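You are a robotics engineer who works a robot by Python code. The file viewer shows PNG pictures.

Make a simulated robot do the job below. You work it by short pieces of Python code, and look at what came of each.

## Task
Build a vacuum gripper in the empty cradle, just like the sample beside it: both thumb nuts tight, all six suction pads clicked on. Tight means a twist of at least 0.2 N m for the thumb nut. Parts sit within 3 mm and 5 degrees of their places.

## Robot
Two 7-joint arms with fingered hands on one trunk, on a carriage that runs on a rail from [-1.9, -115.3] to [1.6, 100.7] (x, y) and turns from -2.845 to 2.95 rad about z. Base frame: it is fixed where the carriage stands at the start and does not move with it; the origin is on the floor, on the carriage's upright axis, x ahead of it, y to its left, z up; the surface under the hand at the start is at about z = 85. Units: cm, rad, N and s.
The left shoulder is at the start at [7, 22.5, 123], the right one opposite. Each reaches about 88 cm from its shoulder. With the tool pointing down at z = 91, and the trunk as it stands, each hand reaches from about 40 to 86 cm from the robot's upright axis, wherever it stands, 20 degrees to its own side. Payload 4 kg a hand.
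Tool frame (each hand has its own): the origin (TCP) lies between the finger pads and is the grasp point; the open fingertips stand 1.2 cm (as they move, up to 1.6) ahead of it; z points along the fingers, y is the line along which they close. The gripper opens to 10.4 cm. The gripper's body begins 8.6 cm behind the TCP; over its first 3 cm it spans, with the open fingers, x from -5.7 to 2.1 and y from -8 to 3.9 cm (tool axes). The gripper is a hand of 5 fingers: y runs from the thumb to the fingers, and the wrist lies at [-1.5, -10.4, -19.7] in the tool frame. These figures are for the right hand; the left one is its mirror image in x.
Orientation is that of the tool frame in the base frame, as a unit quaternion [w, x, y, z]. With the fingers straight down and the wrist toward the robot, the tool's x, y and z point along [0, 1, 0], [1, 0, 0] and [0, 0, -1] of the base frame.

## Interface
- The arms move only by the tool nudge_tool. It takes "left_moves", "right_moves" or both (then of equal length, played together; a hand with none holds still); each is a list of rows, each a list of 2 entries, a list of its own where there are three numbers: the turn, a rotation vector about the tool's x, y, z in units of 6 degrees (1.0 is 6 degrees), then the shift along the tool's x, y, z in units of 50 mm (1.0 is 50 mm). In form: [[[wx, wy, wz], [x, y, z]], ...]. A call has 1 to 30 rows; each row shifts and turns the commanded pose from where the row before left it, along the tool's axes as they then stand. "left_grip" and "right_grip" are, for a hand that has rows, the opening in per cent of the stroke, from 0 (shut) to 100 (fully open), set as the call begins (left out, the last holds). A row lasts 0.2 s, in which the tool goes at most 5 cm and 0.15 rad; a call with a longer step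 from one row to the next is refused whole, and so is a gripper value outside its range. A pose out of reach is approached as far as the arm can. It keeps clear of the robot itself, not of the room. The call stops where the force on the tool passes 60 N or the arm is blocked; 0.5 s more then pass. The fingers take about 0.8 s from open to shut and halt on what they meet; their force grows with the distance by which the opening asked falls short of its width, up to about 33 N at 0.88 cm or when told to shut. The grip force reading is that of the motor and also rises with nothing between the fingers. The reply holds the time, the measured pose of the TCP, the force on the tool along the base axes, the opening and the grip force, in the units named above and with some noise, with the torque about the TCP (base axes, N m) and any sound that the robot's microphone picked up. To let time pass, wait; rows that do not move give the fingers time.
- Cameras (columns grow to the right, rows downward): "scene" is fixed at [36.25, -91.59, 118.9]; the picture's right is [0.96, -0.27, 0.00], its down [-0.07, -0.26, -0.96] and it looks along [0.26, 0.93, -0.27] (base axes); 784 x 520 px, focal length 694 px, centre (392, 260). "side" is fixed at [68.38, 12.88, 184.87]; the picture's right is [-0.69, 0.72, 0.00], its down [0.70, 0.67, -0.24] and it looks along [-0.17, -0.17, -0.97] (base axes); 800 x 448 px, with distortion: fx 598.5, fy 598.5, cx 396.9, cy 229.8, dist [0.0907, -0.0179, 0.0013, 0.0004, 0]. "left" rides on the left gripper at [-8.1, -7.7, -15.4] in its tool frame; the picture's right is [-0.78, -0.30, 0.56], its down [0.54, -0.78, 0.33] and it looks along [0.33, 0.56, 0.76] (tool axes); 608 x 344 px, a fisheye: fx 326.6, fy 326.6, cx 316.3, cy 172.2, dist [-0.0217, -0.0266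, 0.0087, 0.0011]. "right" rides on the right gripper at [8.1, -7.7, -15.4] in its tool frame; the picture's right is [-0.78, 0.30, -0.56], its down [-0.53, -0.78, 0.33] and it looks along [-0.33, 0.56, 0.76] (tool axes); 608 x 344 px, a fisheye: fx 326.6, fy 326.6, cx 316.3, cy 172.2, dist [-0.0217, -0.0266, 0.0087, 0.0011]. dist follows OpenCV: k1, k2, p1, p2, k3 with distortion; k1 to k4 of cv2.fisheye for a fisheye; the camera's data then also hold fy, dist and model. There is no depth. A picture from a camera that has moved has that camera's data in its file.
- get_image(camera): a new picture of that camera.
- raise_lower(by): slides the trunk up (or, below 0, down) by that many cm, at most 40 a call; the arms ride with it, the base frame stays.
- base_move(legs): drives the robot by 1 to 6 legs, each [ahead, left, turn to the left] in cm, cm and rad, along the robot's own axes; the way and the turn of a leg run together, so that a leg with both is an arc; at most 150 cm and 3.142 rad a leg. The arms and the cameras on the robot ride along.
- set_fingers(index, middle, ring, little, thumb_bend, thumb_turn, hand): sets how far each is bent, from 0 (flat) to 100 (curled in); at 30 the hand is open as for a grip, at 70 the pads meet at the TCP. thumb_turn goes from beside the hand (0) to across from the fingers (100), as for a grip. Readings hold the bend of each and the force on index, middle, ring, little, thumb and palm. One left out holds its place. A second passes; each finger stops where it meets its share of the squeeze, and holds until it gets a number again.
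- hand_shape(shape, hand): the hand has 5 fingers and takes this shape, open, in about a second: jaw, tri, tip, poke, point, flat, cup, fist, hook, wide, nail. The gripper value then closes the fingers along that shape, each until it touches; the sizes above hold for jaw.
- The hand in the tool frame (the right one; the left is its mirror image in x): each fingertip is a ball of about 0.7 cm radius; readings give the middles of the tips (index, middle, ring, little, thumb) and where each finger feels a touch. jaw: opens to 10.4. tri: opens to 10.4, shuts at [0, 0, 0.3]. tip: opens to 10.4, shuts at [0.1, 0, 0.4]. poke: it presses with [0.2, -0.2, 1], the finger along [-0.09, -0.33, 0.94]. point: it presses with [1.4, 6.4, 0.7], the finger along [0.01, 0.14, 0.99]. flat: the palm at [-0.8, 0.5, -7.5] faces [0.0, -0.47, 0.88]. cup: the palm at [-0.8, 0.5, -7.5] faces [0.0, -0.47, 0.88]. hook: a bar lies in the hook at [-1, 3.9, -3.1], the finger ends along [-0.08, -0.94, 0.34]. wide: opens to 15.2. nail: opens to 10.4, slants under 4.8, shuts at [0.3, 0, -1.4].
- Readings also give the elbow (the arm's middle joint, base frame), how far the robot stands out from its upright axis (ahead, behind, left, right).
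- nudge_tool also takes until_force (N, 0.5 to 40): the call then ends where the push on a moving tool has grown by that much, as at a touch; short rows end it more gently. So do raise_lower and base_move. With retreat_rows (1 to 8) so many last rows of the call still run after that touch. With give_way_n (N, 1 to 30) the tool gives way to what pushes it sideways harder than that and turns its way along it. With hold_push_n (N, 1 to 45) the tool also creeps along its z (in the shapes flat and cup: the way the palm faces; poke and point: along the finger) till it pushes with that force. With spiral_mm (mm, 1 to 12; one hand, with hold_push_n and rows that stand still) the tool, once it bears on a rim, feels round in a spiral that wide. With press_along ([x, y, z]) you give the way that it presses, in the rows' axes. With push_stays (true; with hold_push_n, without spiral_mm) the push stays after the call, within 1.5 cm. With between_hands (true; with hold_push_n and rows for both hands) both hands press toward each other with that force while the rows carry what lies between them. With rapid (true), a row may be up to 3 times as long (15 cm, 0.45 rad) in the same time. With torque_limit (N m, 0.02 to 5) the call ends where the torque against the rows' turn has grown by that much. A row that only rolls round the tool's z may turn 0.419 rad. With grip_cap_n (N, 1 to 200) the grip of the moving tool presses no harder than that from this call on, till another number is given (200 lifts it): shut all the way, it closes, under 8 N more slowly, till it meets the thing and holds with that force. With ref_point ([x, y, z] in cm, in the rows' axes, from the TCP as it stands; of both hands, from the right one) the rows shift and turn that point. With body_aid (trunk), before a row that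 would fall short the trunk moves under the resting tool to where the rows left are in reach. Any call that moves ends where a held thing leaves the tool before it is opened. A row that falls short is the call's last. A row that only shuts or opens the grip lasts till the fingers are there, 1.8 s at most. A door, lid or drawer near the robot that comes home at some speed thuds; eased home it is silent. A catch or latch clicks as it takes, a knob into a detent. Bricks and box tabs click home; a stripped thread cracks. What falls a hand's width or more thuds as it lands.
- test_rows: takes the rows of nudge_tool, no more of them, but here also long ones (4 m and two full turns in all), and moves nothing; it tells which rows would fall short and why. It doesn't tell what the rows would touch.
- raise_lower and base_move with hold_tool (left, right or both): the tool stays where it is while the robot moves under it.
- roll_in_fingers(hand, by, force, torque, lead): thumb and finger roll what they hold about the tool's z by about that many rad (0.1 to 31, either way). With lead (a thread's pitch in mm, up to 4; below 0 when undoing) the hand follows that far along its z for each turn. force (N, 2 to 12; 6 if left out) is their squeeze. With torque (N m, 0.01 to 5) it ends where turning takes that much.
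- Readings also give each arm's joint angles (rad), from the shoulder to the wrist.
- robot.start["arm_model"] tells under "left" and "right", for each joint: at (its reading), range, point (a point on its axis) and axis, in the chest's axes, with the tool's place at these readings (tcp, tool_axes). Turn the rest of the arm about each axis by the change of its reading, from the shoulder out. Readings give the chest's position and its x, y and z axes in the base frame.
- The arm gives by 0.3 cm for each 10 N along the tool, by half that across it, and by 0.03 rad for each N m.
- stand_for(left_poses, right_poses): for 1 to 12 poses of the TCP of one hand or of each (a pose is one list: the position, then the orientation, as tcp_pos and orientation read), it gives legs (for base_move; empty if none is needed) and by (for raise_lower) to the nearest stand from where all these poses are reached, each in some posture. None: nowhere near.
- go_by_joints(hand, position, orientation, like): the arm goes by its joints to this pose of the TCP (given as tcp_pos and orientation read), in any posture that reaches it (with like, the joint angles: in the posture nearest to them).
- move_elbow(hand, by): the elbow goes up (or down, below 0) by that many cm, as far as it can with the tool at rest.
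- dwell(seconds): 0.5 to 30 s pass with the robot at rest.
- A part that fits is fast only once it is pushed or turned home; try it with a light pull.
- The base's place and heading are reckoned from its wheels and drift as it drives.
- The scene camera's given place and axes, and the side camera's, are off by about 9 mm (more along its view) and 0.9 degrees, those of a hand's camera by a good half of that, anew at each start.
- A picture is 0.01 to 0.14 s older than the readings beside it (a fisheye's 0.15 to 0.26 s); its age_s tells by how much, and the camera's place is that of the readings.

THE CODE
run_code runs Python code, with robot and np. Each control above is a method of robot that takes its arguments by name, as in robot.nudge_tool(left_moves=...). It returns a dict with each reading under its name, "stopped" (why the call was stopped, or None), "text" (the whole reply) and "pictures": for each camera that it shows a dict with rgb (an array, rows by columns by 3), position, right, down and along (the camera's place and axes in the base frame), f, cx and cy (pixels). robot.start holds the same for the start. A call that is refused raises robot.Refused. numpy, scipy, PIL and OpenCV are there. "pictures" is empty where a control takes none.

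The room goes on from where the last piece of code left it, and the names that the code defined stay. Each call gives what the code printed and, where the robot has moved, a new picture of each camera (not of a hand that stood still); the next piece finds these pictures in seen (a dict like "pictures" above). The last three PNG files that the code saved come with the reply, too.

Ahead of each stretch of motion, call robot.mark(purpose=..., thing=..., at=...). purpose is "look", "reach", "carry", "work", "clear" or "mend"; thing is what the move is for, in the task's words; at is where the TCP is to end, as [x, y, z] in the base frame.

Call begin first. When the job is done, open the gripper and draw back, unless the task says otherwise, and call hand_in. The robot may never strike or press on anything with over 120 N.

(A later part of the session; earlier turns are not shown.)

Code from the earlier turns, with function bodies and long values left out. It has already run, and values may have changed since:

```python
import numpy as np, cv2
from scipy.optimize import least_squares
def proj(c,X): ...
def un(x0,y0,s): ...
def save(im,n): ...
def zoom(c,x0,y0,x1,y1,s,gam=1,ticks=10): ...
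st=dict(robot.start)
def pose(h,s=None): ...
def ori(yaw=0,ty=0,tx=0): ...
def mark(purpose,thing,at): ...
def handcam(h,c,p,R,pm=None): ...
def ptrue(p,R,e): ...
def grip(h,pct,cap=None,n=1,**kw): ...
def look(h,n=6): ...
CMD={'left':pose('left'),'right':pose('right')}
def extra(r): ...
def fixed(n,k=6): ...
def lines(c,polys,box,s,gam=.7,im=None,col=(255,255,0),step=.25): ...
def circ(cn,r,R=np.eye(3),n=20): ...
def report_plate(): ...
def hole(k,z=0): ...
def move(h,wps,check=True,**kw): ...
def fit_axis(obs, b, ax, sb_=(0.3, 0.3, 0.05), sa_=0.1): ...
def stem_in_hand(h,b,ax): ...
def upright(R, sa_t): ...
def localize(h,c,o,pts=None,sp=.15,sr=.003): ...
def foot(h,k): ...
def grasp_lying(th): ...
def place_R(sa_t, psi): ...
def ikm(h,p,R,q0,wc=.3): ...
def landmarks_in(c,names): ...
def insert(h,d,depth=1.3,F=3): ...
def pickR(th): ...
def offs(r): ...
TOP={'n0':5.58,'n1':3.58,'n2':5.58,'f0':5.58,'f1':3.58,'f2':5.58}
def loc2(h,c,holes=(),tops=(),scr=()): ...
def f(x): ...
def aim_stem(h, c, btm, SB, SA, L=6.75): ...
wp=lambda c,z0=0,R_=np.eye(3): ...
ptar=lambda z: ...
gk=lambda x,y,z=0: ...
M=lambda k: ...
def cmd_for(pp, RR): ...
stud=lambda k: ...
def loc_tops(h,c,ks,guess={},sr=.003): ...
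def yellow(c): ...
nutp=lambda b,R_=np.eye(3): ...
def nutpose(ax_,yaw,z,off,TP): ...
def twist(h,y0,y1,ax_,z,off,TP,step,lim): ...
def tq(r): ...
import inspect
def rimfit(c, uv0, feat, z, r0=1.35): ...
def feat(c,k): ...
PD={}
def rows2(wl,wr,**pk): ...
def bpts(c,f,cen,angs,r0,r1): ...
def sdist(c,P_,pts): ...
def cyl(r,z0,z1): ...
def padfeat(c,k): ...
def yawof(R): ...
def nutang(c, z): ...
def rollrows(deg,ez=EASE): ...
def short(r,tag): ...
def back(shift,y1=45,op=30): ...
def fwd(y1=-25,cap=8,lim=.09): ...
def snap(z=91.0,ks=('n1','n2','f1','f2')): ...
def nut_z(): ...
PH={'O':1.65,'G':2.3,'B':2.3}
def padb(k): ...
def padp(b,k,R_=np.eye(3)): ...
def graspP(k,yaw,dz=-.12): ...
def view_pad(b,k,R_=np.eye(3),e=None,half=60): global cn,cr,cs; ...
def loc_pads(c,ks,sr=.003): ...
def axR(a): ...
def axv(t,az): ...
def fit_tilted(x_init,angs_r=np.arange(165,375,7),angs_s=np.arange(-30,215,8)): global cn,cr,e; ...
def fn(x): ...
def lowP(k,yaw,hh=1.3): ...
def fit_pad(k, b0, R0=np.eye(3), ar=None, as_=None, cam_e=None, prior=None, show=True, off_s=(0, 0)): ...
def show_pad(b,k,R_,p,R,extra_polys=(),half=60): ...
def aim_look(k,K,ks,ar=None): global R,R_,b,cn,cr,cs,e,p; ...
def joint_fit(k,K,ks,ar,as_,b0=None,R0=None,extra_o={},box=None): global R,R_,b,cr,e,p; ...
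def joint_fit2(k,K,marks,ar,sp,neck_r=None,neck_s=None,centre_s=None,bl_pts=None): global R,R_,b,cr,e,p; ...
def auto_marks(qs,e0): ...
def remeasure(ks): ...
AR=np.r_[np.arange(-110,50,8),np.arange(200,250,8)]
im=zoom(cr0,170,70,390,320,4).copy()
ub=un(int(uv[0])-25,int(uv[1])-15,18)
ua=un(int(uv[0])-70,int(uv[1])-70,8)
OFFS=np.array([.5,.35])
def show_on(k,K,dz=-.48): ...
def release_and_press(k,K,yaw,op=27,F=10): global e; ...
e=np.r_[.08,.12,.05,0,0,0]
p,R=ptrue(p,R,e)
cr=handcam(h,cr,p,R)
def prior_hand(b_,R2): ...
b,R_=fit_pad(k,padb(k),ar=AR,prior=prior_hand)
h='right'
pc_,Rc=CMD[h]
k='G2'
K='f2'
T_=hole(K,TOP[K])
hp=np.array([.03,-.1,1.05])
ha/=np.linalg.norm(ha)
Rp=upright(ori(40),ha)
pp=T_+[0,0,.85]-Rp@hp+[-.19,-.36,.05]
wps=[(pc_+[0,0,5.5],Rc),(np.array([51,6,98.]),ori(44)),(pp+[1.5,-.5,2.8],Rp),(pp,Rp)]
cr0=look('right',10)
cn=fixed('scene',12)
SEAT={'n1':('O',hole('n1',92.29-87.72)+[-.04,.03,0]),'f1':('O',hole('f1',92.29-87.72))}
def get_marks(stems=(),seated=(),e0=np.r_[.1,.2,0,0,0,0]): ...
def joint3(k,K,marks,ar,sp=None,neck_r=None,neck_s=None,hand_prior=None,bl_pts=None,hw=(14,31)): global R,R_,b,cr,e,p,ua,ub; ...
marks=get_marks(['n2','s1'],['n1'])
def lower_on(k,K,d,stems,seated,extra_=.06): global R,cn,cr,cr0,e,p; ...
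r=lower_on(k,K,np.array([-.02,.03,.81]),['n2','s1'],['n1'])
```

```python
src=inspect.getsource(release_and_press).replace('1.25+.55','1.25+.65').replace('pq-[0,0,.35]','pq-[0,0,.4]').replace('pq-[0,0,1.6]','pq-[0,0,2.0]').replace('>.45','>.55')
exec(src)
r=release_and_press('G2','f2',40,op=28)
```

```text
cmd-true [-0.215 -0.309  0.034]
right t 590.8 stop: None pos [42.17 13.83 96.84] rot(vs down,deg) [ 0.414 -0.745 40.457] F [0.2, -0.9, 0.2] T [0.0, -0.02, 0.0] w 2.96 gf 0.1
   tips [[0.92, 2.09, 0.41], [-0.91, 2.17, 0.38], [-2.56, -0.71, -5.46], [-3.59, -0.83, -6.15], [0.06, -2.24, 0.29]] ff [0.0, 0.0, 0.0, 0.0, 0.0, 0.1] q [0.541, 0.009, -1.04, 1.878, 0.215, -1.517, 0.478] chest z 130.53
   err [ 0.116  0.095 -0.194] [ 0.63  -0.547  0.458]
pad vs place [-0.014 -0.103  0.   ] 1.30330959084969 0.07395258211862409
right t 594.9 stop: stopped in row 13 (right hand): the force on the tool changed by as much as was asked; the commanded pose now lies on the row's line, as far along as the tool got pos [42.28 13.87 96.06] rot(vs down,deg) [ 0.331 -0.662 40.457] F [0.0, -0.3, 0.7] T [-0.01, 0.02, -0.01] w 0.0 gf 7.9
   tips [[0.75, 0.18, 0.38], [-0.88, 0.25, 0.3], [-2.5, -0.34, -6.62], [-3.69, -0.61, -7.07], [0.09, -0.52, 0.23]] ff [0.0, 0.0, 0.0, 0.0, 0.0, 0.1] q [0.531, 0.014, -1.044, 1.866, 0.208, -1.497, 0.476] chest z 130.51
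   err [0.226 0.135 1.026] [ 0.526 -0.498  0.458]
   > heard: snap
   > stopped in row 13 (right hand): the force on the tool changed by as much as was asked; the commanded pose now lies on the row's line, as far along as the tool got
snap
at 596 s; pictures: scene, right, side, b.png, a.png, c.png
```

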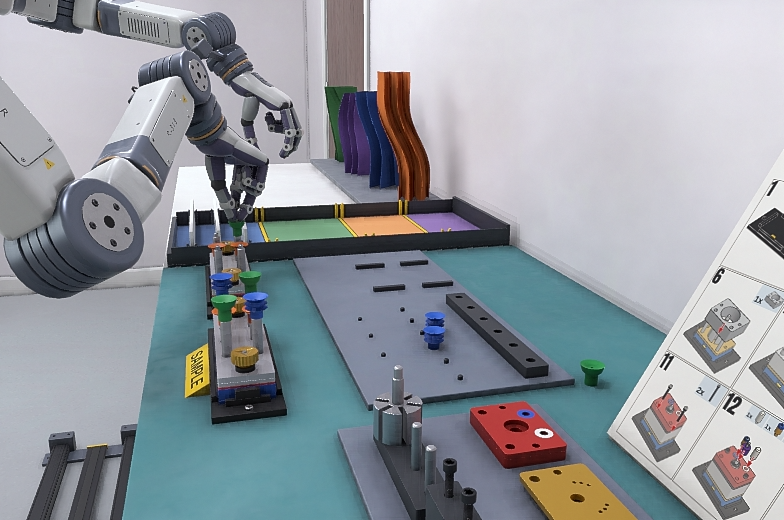

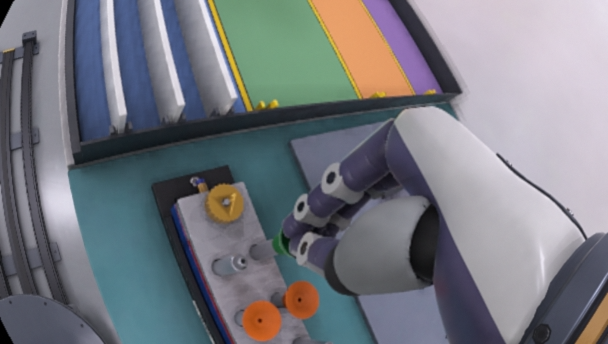

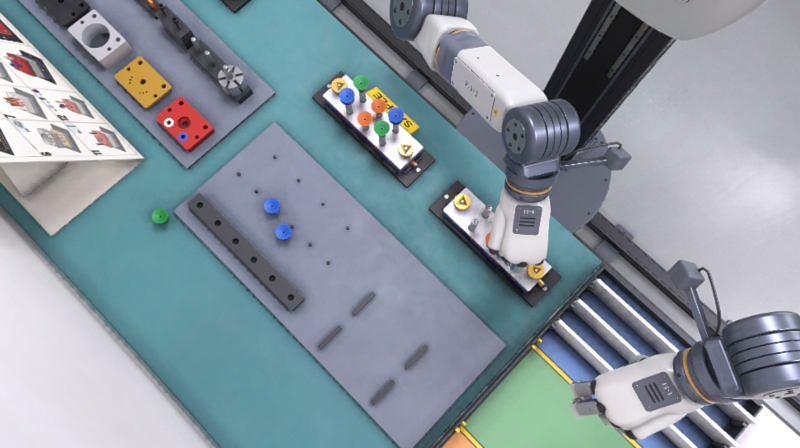

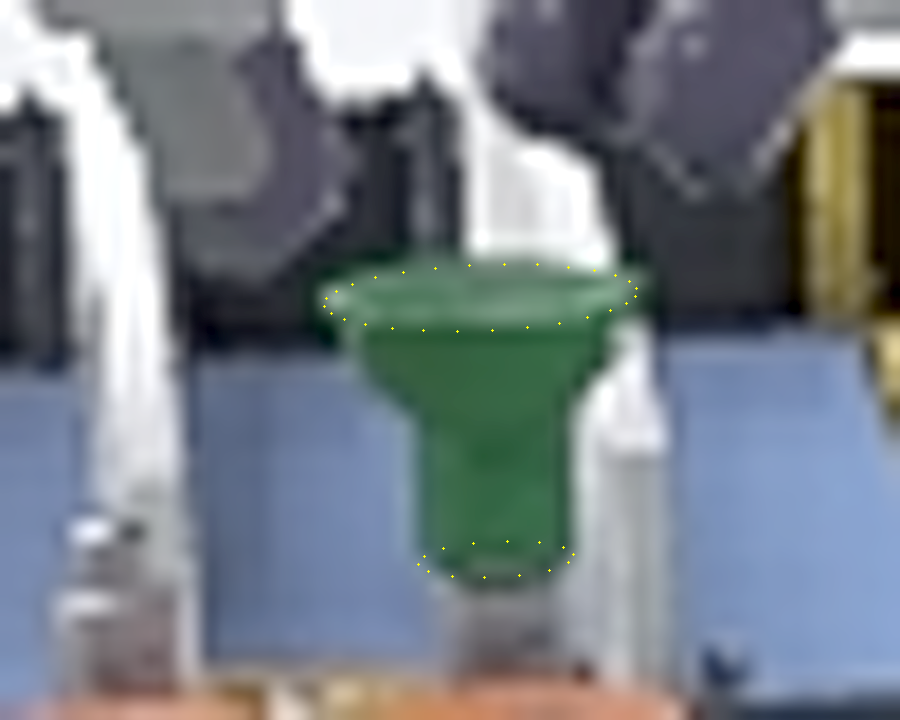

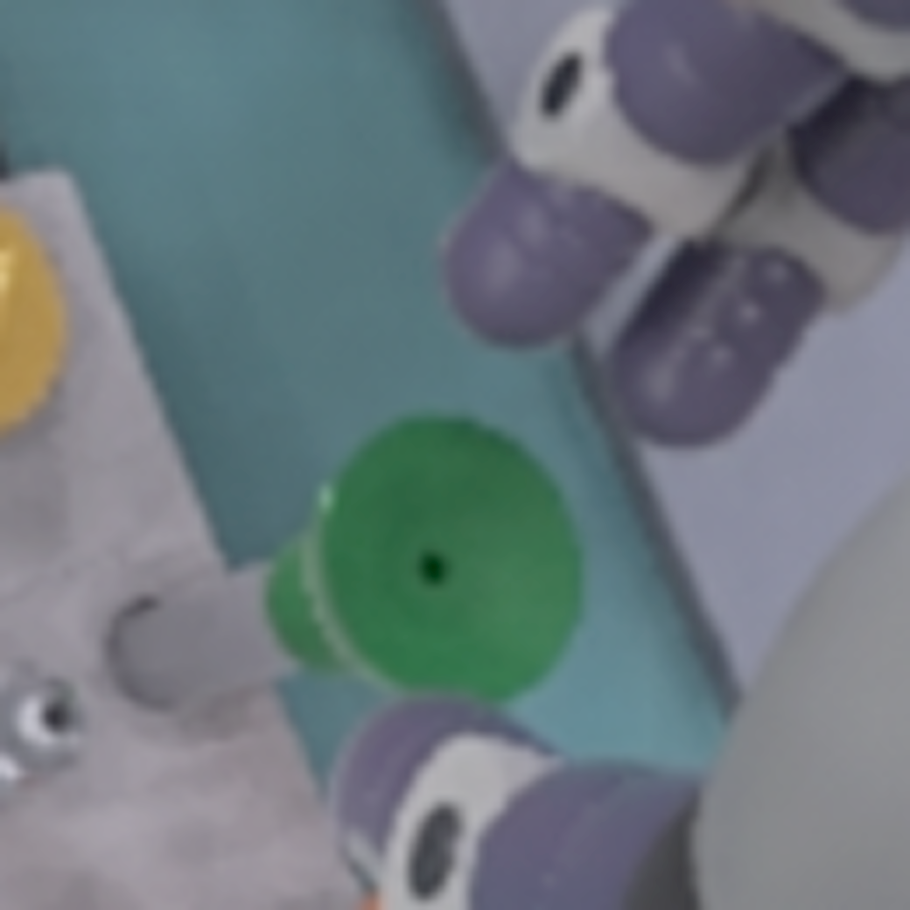

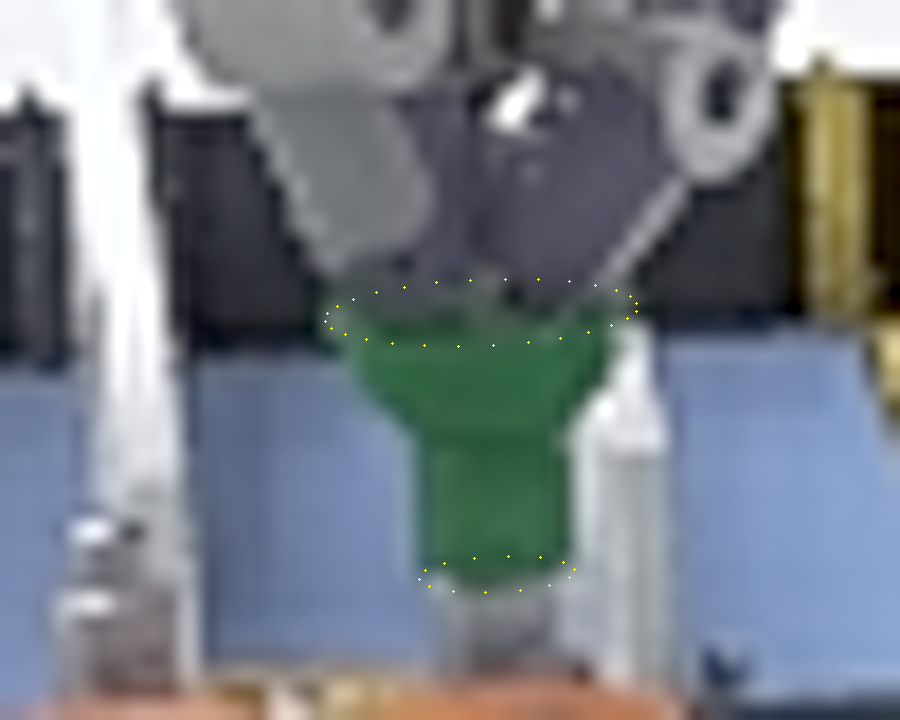

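```python
h='right'; pc_,Rc=CMD[h]; k='B2'
SEAT['f2']=('G',hole('f2',TOP['f2']-.63+2.3))
pg,Rg=lowP(k,38,1.6)
mark('reach','suction pad',pg)
corr=np.array([-.3,-.25,.15])
wps=[(pc_+[0,0,2.2],Rc),(np.array([52,2,98.]),ori(39)),(pg+corr+[-1.5,2,7],Rg),(pg+corr+[0,0,2.6],Rg)]
r=move(h,wps,grip=31,grip_cap_n=10,vmax=3.8,acc=.8,rnd=2.,hold=2)
def rim_only(c,k,ar):
    rimP=cyl(1.305,-.06,0); X=PD[k].copy()
    for it in range(2):
        bl=bpts(c,padfeat(c,k[0]),proj(c,X)[0],ar,12,30); s=least_squares(lambda x:(sdist(c,np.r_[x,X[2]]+rimP,bl)-.15)/.3,X[:2],loss='soft_l1'); X=np.r_[s.x,X[2]]
    return X,np.round(s.fun*.3,1)
def hover_loc(k,ar=np.arange(-120,50,10)):
    global cr,e
    cr=look('right',6); X,res=rim_only(cr,k,ar); print('seen',X-PD[k],res)
    e=localize('right',cr,{k:proj(cr,X)[0]},{k:PD[k]},sp=.2); print('hand - grasp',ptrue(*pose('right'),e)[0]-pg)
    view_pad(padb(k),k,e=e); save(zoom(cn,195,210,260,260,14,.7),'c.png')
hover_loc(k)
```

```text
right t 599.2 stop: None pos [ 64.15 -15.95  90.17] rot(vs down,deg) [ 0.413 -0.413 38.457] F [0.4, 0.6, -0.2] T [0.03, -0.05, 0.0] w 3.08 gf 0.0
   tips [[0.86, 2.3, 0.39], [-0.79, 2.33, 0.37], [-2.47, -0.64, -5.64], [-3.65, -0.79, -6.25], [0.1, -2.43, 0.25]] ff [0.0, 0.0, 0.1, 0.0, 0.1, 0.0] q [0.67, 0.461, -0.649, 1.353, 0.876, -1.059, -0.253] chest z 130.54
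   err [ 0.383  0.217 -0.05 ] [ 0.515 -0.251  0.458]
   > left_mean force: [-0.44, -0.57, 0.22]
   > right_mean force: [-0.19, -0.23, -0.08]
seen [ 0.01 -0.02  0.  ] [-0.1 -0.1  0.1  0.3 -0.1 -0.  -0.1  0.1 -0.1  0.  -0.   0.1 -0.  -0.  -0.   0.  -0. ]
loc e [-0.006  0.019 -0.005] [ 0.  0. -0.] res [0.]
hand - grasp [ 0.077 -0.014  2.695]
at 599 s; pictures: scene, right, side, a.png, b.png, c.png
```

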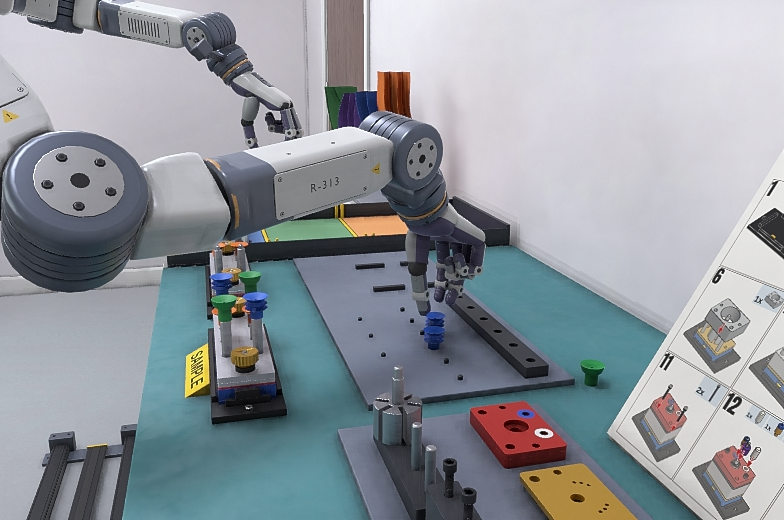

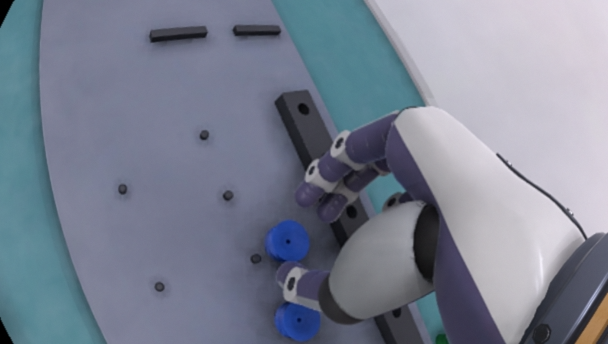

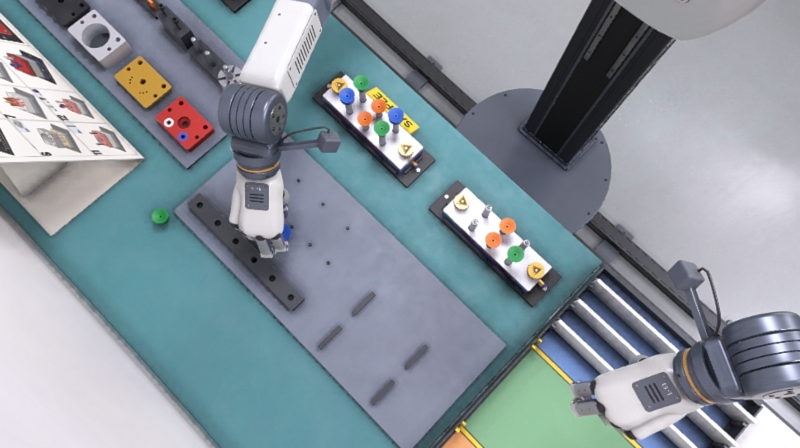

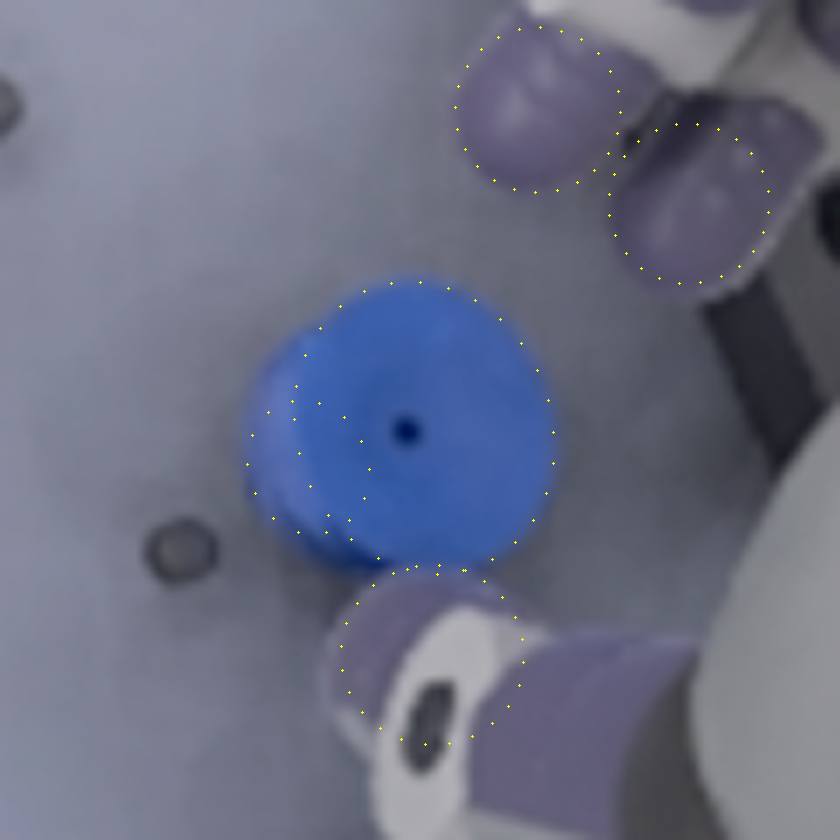

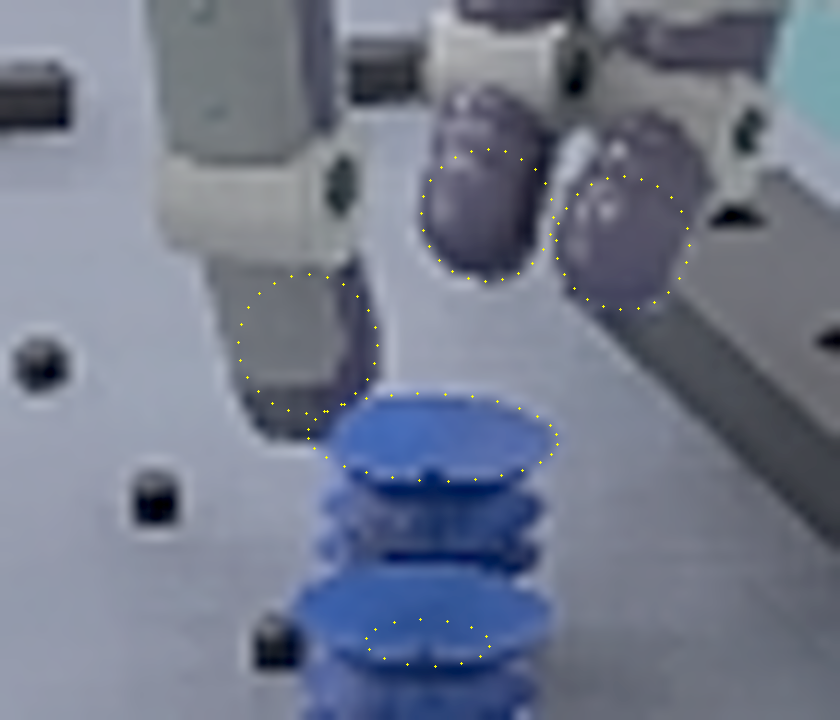

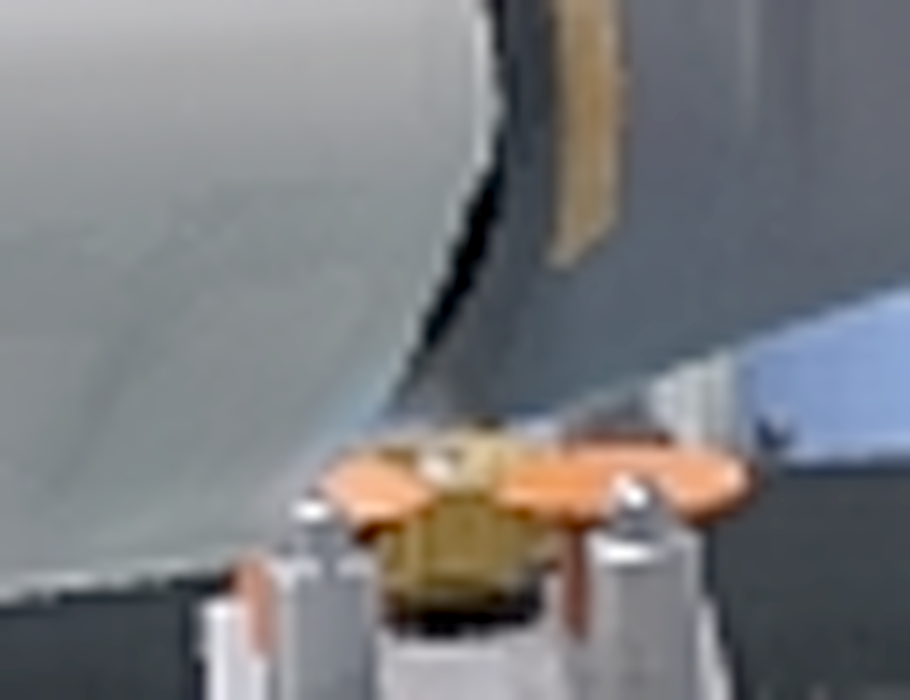

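```python
h='right'; pc_,Rc=CMD[h]; d=-np.array([.07,-.01,2.7]); k='B2'; print(st['right_elbow'])
r=move(h,[(pc_+d,Rc)],vmax=.7,acc=.3,until_force=2)
r=grip(h,15,cap=3,n=1); print(r.get('right_touch')); extra(r)
cr=look('right',6); cn=fixed('scene',8); p,R=pose(h); p,R=ptrue(p,R,e); cr=handcam(h,cr,p,R); print(p-pg)
def prior_hand(b_,R2): 
    q=R.T@(b_-p); return np.array([(q[2]-1.55)/.2,(q[0]-.03)/.08])
ARB=np.arange(-125,50,7)
b,R_=fit_pad(k,padb(k),ar=ARB,prior=prior_hand)
print('in hand',R.T@(b-p),R.T@R_[:,2]); show_pad(b,k,R_,p,R,[circ(b+R_@[0,0,z],1.15,R_) for z in(1.05,1.5)])
```

```text
[27.46, -36.47, 107.42]
right t 601.1 stop: None pos [ 63.98 -15.9   87.49] rot(vs down,deg) [ 0.248 -0.413 38.048] F [0.0, 0.0, 0.2] T [0.03, 0.02, 0.04] w 3.08 gf 0.1
   tips [[0.86, 2.3, 0.39], [-0.79, 2.33, 0.37], [-2.47, -0.64, -5.64], [-3.65, -0.79, -6.25], [0.1, -2.43, 0.25]] ff [0.1, 0.0, 0.1, 0.0, 0.0, 0.0] q [0.642, 0.443, -0.656, 1.304, 0.862, -1.002, -0.276] chest z 130.54
   err [ 0.283  0.257 -0.03 ] [ 0.362 -0.304  0.049]
right t 602.3 stop: None pos [ 63.98 -15.89  87.49] rot(vs down,deg) [ 0.413 -0.413 37.895] F [-0.2, -0.2, 0.0] T [-0.03, 0.03, -0.01] w 1.85 gf 3.3
   tips [[0.85, 1.48, 0.34], [-0.83, 1.64, 0.46], [-2.56, -0.56, -6.01], [-3.66, -0.72, -6.58], [0.01, -1.72, 0.32]] ff [1.3, 1.7, 0.0, 0.1, 3.0, 0.0] q [0.642, 0.443, -0.656, 1.304, 0.862, -1.002, -0.276] chest z 130.54
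[[0.61, 0.99, 0.36], [-0.63, 1.07, 0.42], None, None, [0.09, -1.14, 0.16]]
   > left_mean force: [-0.06, 0.0, 0.23]
   > right_mean force: [0.19, -0.03, -0.25]
[-0.093  0.046  0.015]
pad foot [ 63.933 -15.89   85.985] lean deg [-0.423 -0.607] sd [0.106 0.011 0.112] [1.81  1.166] bias 0.19 mad 0.06
in hand [ 0.003 -0.057  1.499] [ 0.001 -0.003 -1.   ]
at 602 s; pictures: scene, right, side, a.png, b.png
```

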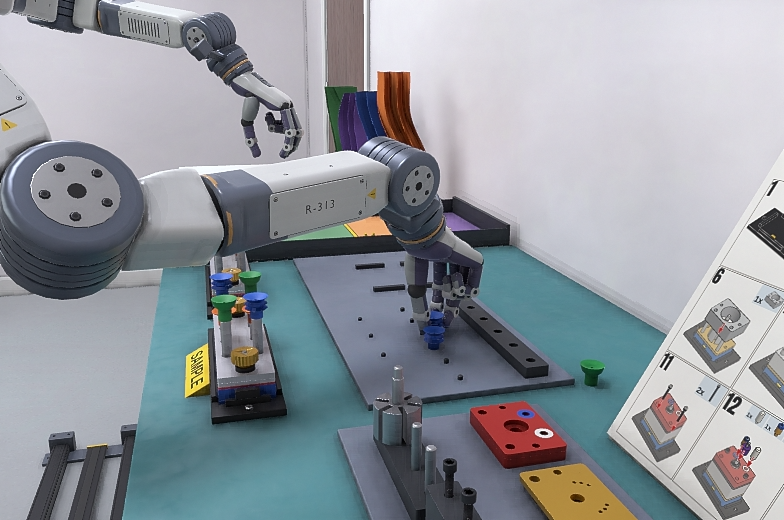

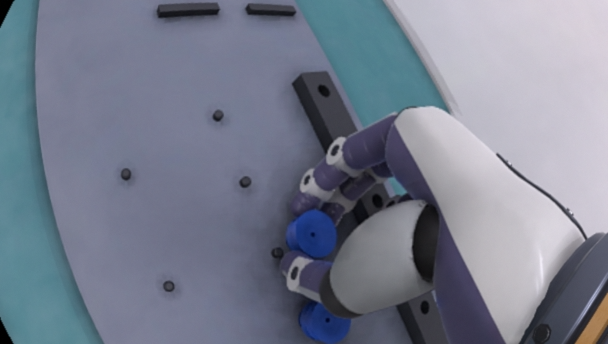

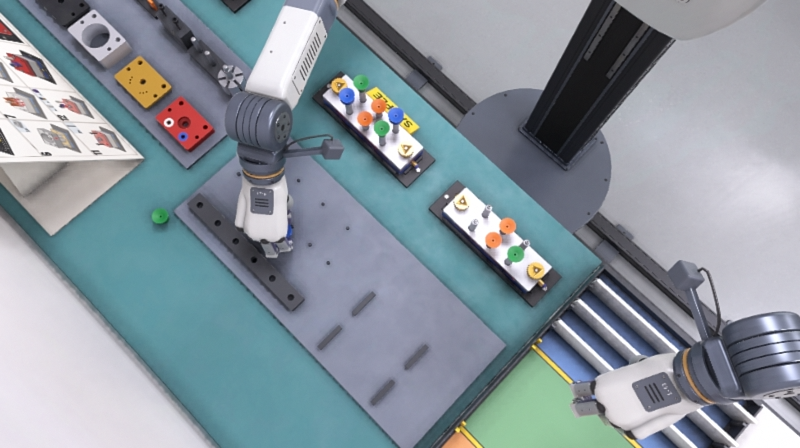

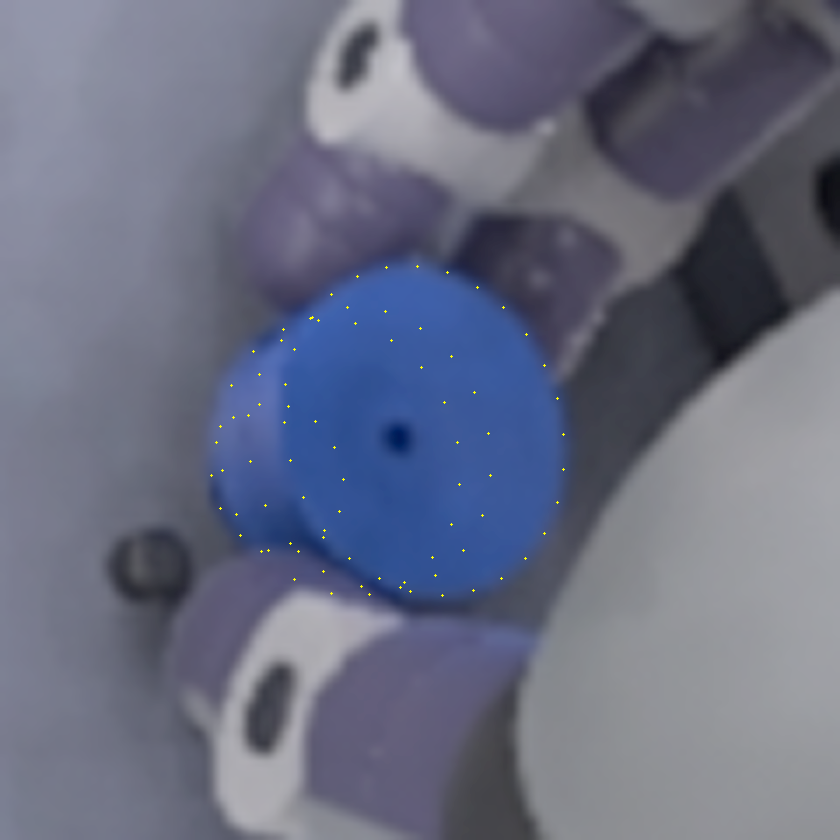

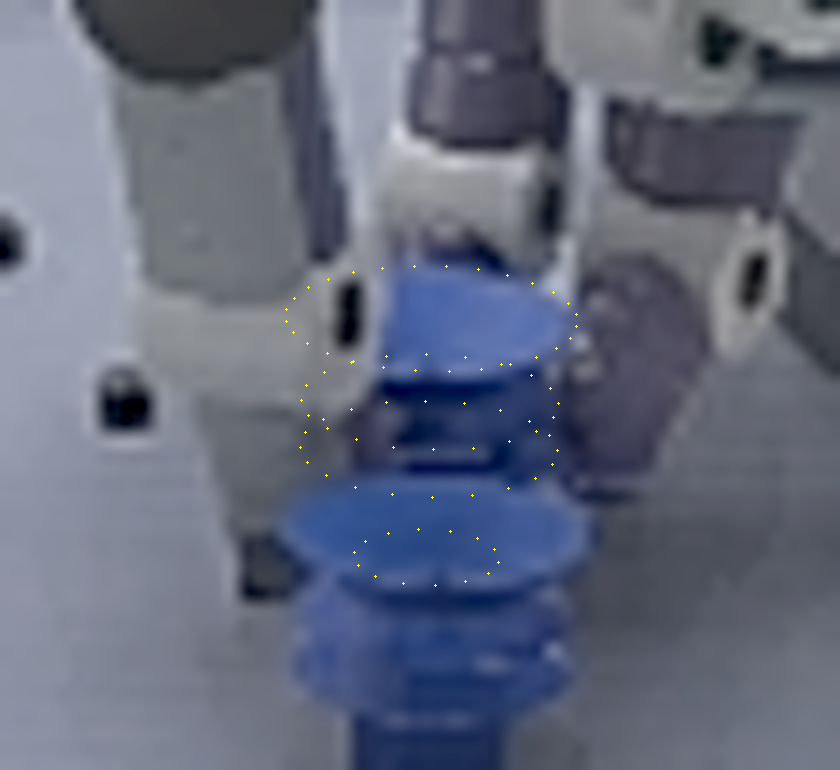

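```python
h='right'; pc_,Rc=CMD[h]; k='B2'; K='n2'; T_=hole(K,TOP[K])
hp=np.array([.02,-.05,1.5]); ha=np.array([0,0,-1.])
Rp=ori(80); pp=T_+[0,0,.85]-Rp@hp+[-.24,-.33,.05]
mark('carry','suction pad',pp-[0,0,1.4])
wps=[(pc_+[0,0,5.5],Rc),(np.array([52,0,99.5]),ori(58)),(pp+[0,-.3,4.4],Rp),(pp,Rp)]
r=move(h,wps,vmax=3.6,wmax=.12,acc=.7,rnd=1.8,hold=2); print(r.get('right_touch'))
cr0=look('right',10); cn=fixed('scene',12)
marks=get_marks(['s1'],['n1']); print(marks)
d=joint3(k,K,marks,np.arange(-125,20,7),hand_prior=np.array([.08,.1,.2]))
save(zoom(cr0,190,130,410,344,4),'c.png')
```

```text
right t 606.6 stop: None pos [38.99 13.94 95.57] rot(vs down,deg) [ 0.264 -0.44  80.244] F [0.1, 0.6, 0.4] T [0.0, 0.01, 0.0] w 1.76 gf 3.0
   tips [[0.85, 1.48, 0.34], [-0.83, 1.64, 0.46], [-2.56, -0.56, -6.01], [-3.66, -0.72, -6.58], [0.01, -1.72, 0.32]] ff [1.3, 2.0, 0.0, 0.1, 3.0, 0.1] q [0.644, 0.124, -1.072, 1.826, 0.764, -1.326, -0.138] chest z 130.54
   err [ 0.071  0.061 -0.13 ] [ 0.447 -0.154  0.244]
   > left_mean force: [-0.01, -0.13, 0.41]
   > right_mean force: [-0.09, 0.38, -0.01]
[[0.53, 1.05, 0.45], [-0.57, 1.05, 0.33], None, None, [0.16, -1.1, 0.2]]
   rim n1 1.303 0.011
{'s1': (array([40.815, 18.128, 90.59 ]), array([296.982, 205.336])), 'pn1': (array([39.005, 10.194, 92.29 ]), array([268.809, 303.641]))}
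e [0.074 0.235 0.011] [ 0.058 -0.032 -0.117] bias 0.13
   res [ 0.1  0.2 -0.  -0.   0.1 -0.6 -0.2  0.3  0.1 -0.1  0.3  0.1  0.5  0.4 -0.3 -1.4 -1.2 -0.3 -0.1  1.3  0.7]
   res [ 7.9  0.2 -1.2 -0.2]
   res [-0.2 -0.4 -0.2]
foot - nipple top [-0.081 -0.06   0.81 ] lean [-1.634 -0.845] sd [0.112 0.085 0.154] [1.905 2.698] in hand [ 0.004 -0.087  1.47 ] [ 0.024 -0.01  -1.   ]
at 607 s; pictures: scene, right, side, a.png, b.png, c.png
```

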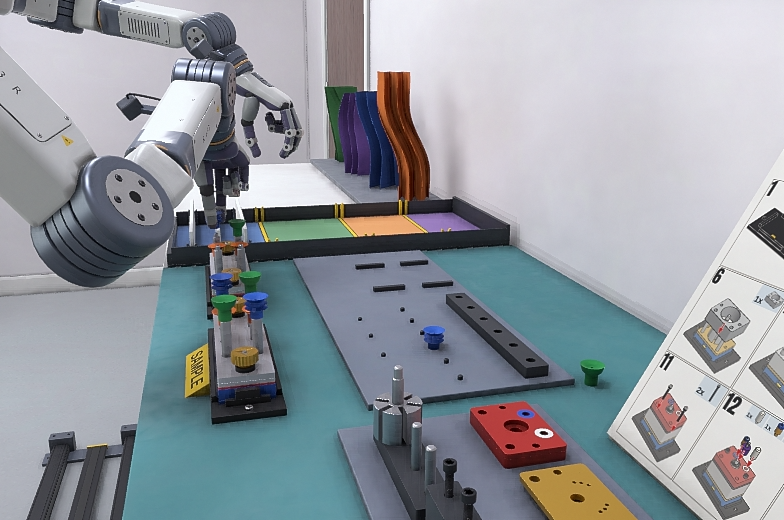

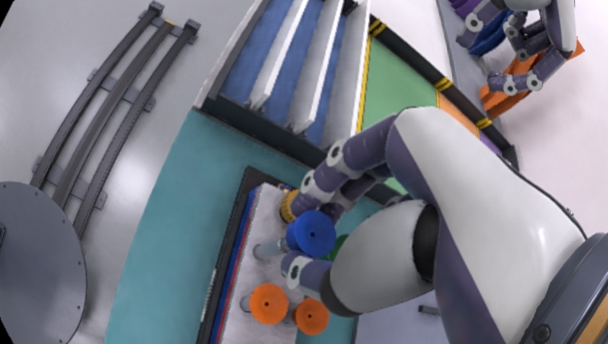

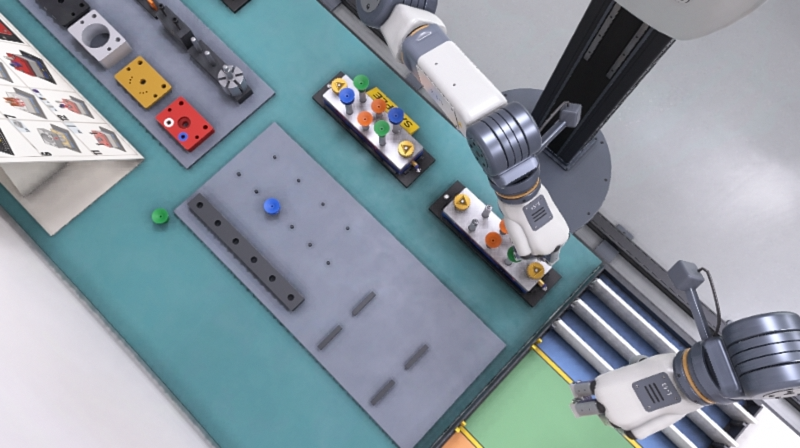

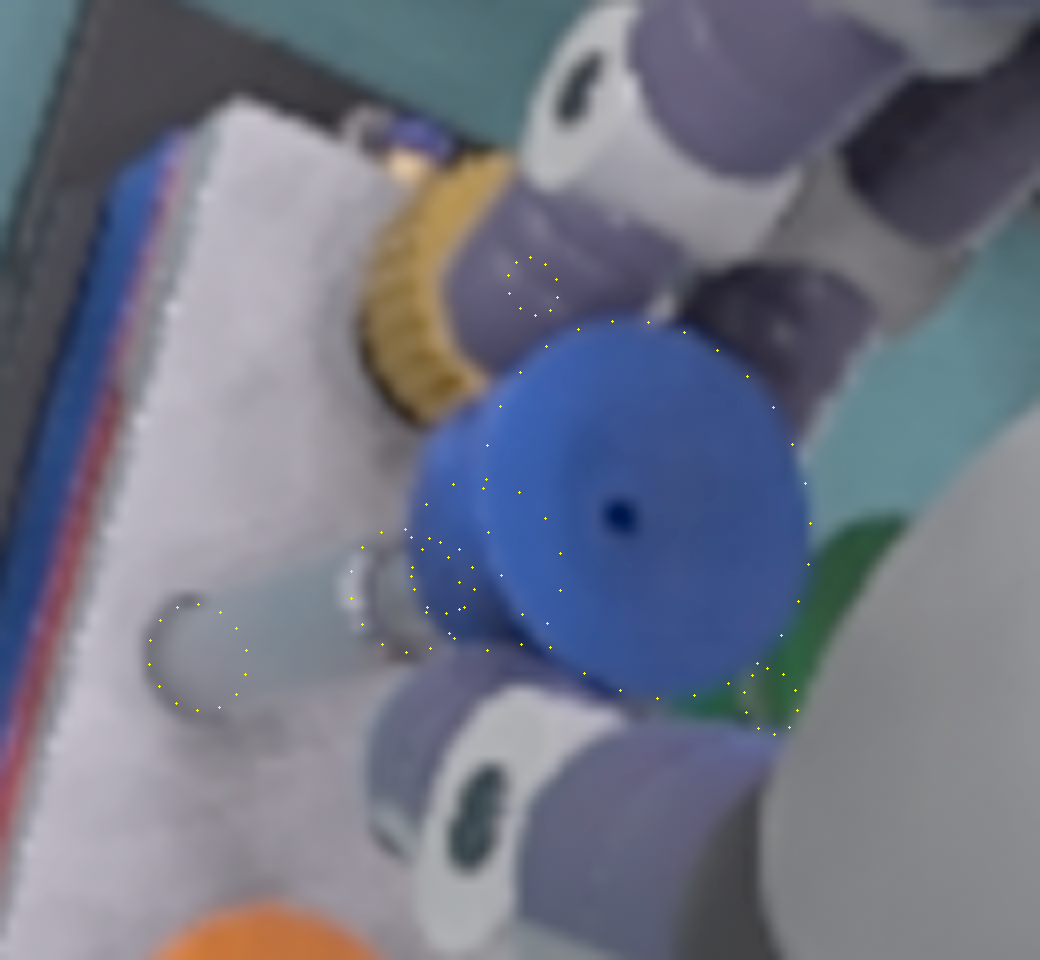

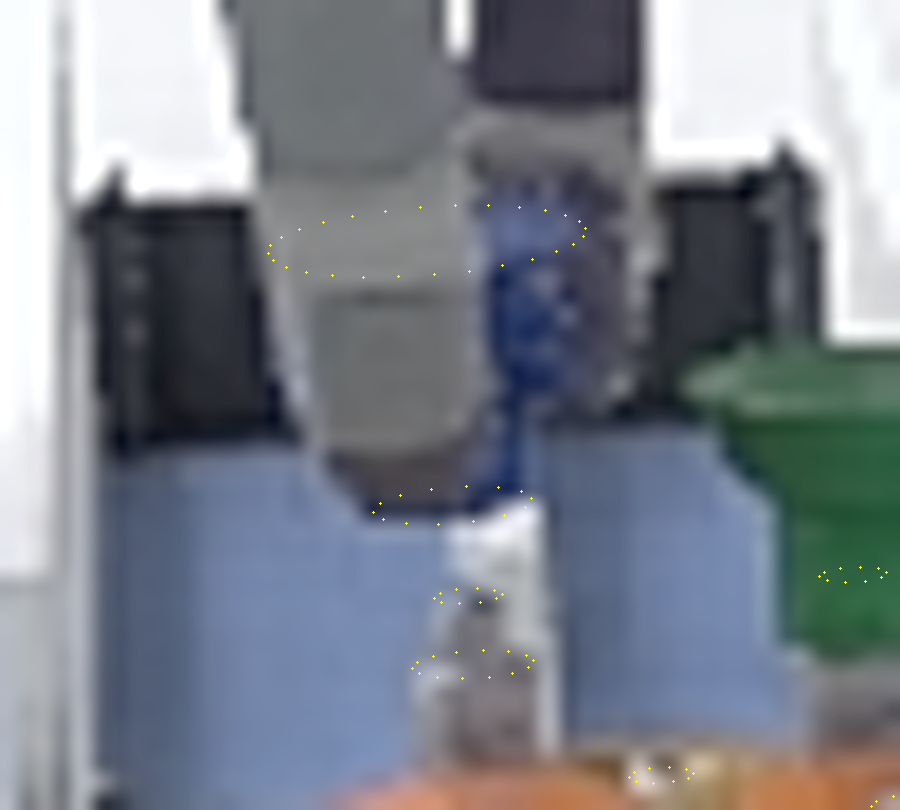

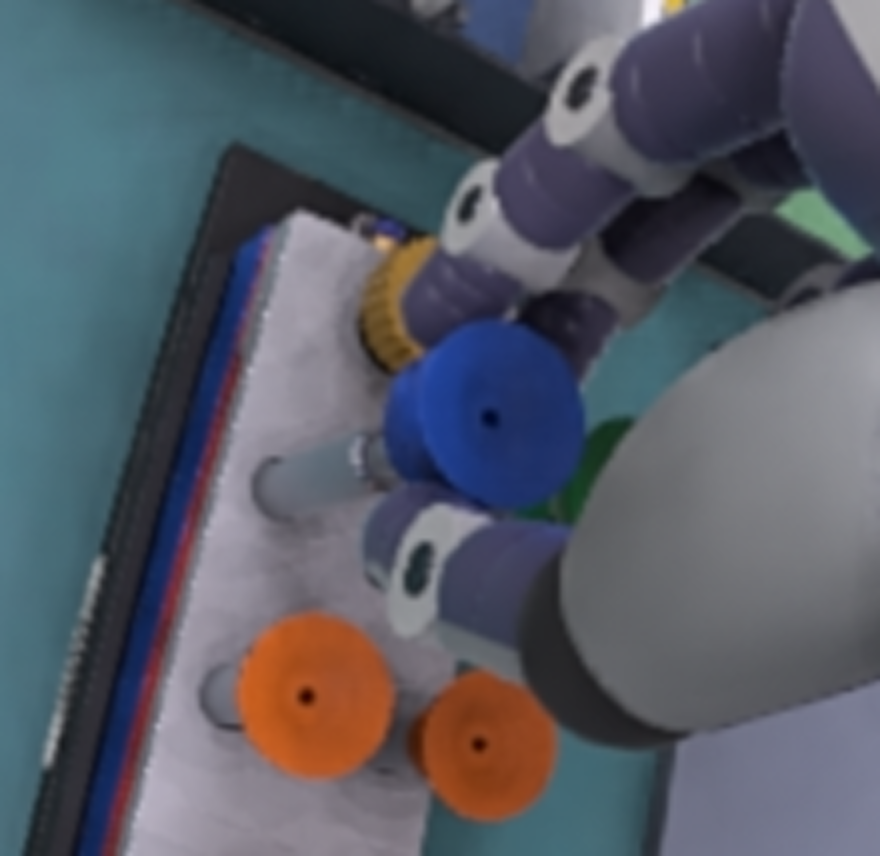

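```python
r=lower_on(k,K,np.array([-.08,-.03,.83]),[],['n1'],extra_=.03)
```

```text
right t 608.4 stop: None pos [39.2  13.94 94.24] rot(vs down,deg) [ 0.264 -0.44  80.244] F [0.1, -0.5, 0.3] T [0.02, 0.0, 0.0] w 1.74 gf 3.1
   tips [[0.85, 1.48, 0.34], [-0.83, 1.64, 0.46], [-2.56, -0.56, -6.01], [-3.66, -0.72, -6.58], [0.01, -1.72, 0.32]] ff [1.5, 2.0, 0.0, 0.0, 3.0, 0.0] q [0.632, 0.127, -1.08, 1.799, 0.757, -1.295, -0.155] chest z 130.54
   err [ 0.201  0.031 -0.12 ] [ 0.447 -0.154  0.244]
[[0.64, 1.06, 0.37], [-0.58, 1.1, 0.41], None, None, [0.16, -1.17, 0.16]] None
   rim n1 1.299 0.014
loc e [0.026 0.338 0.029] [ 0.004 -0.001  0.002] res [0.]
hand moved [ 0.163  0.102 -1.312]
at 608 s; pictures: scene, right, side, a.png, b.png
```

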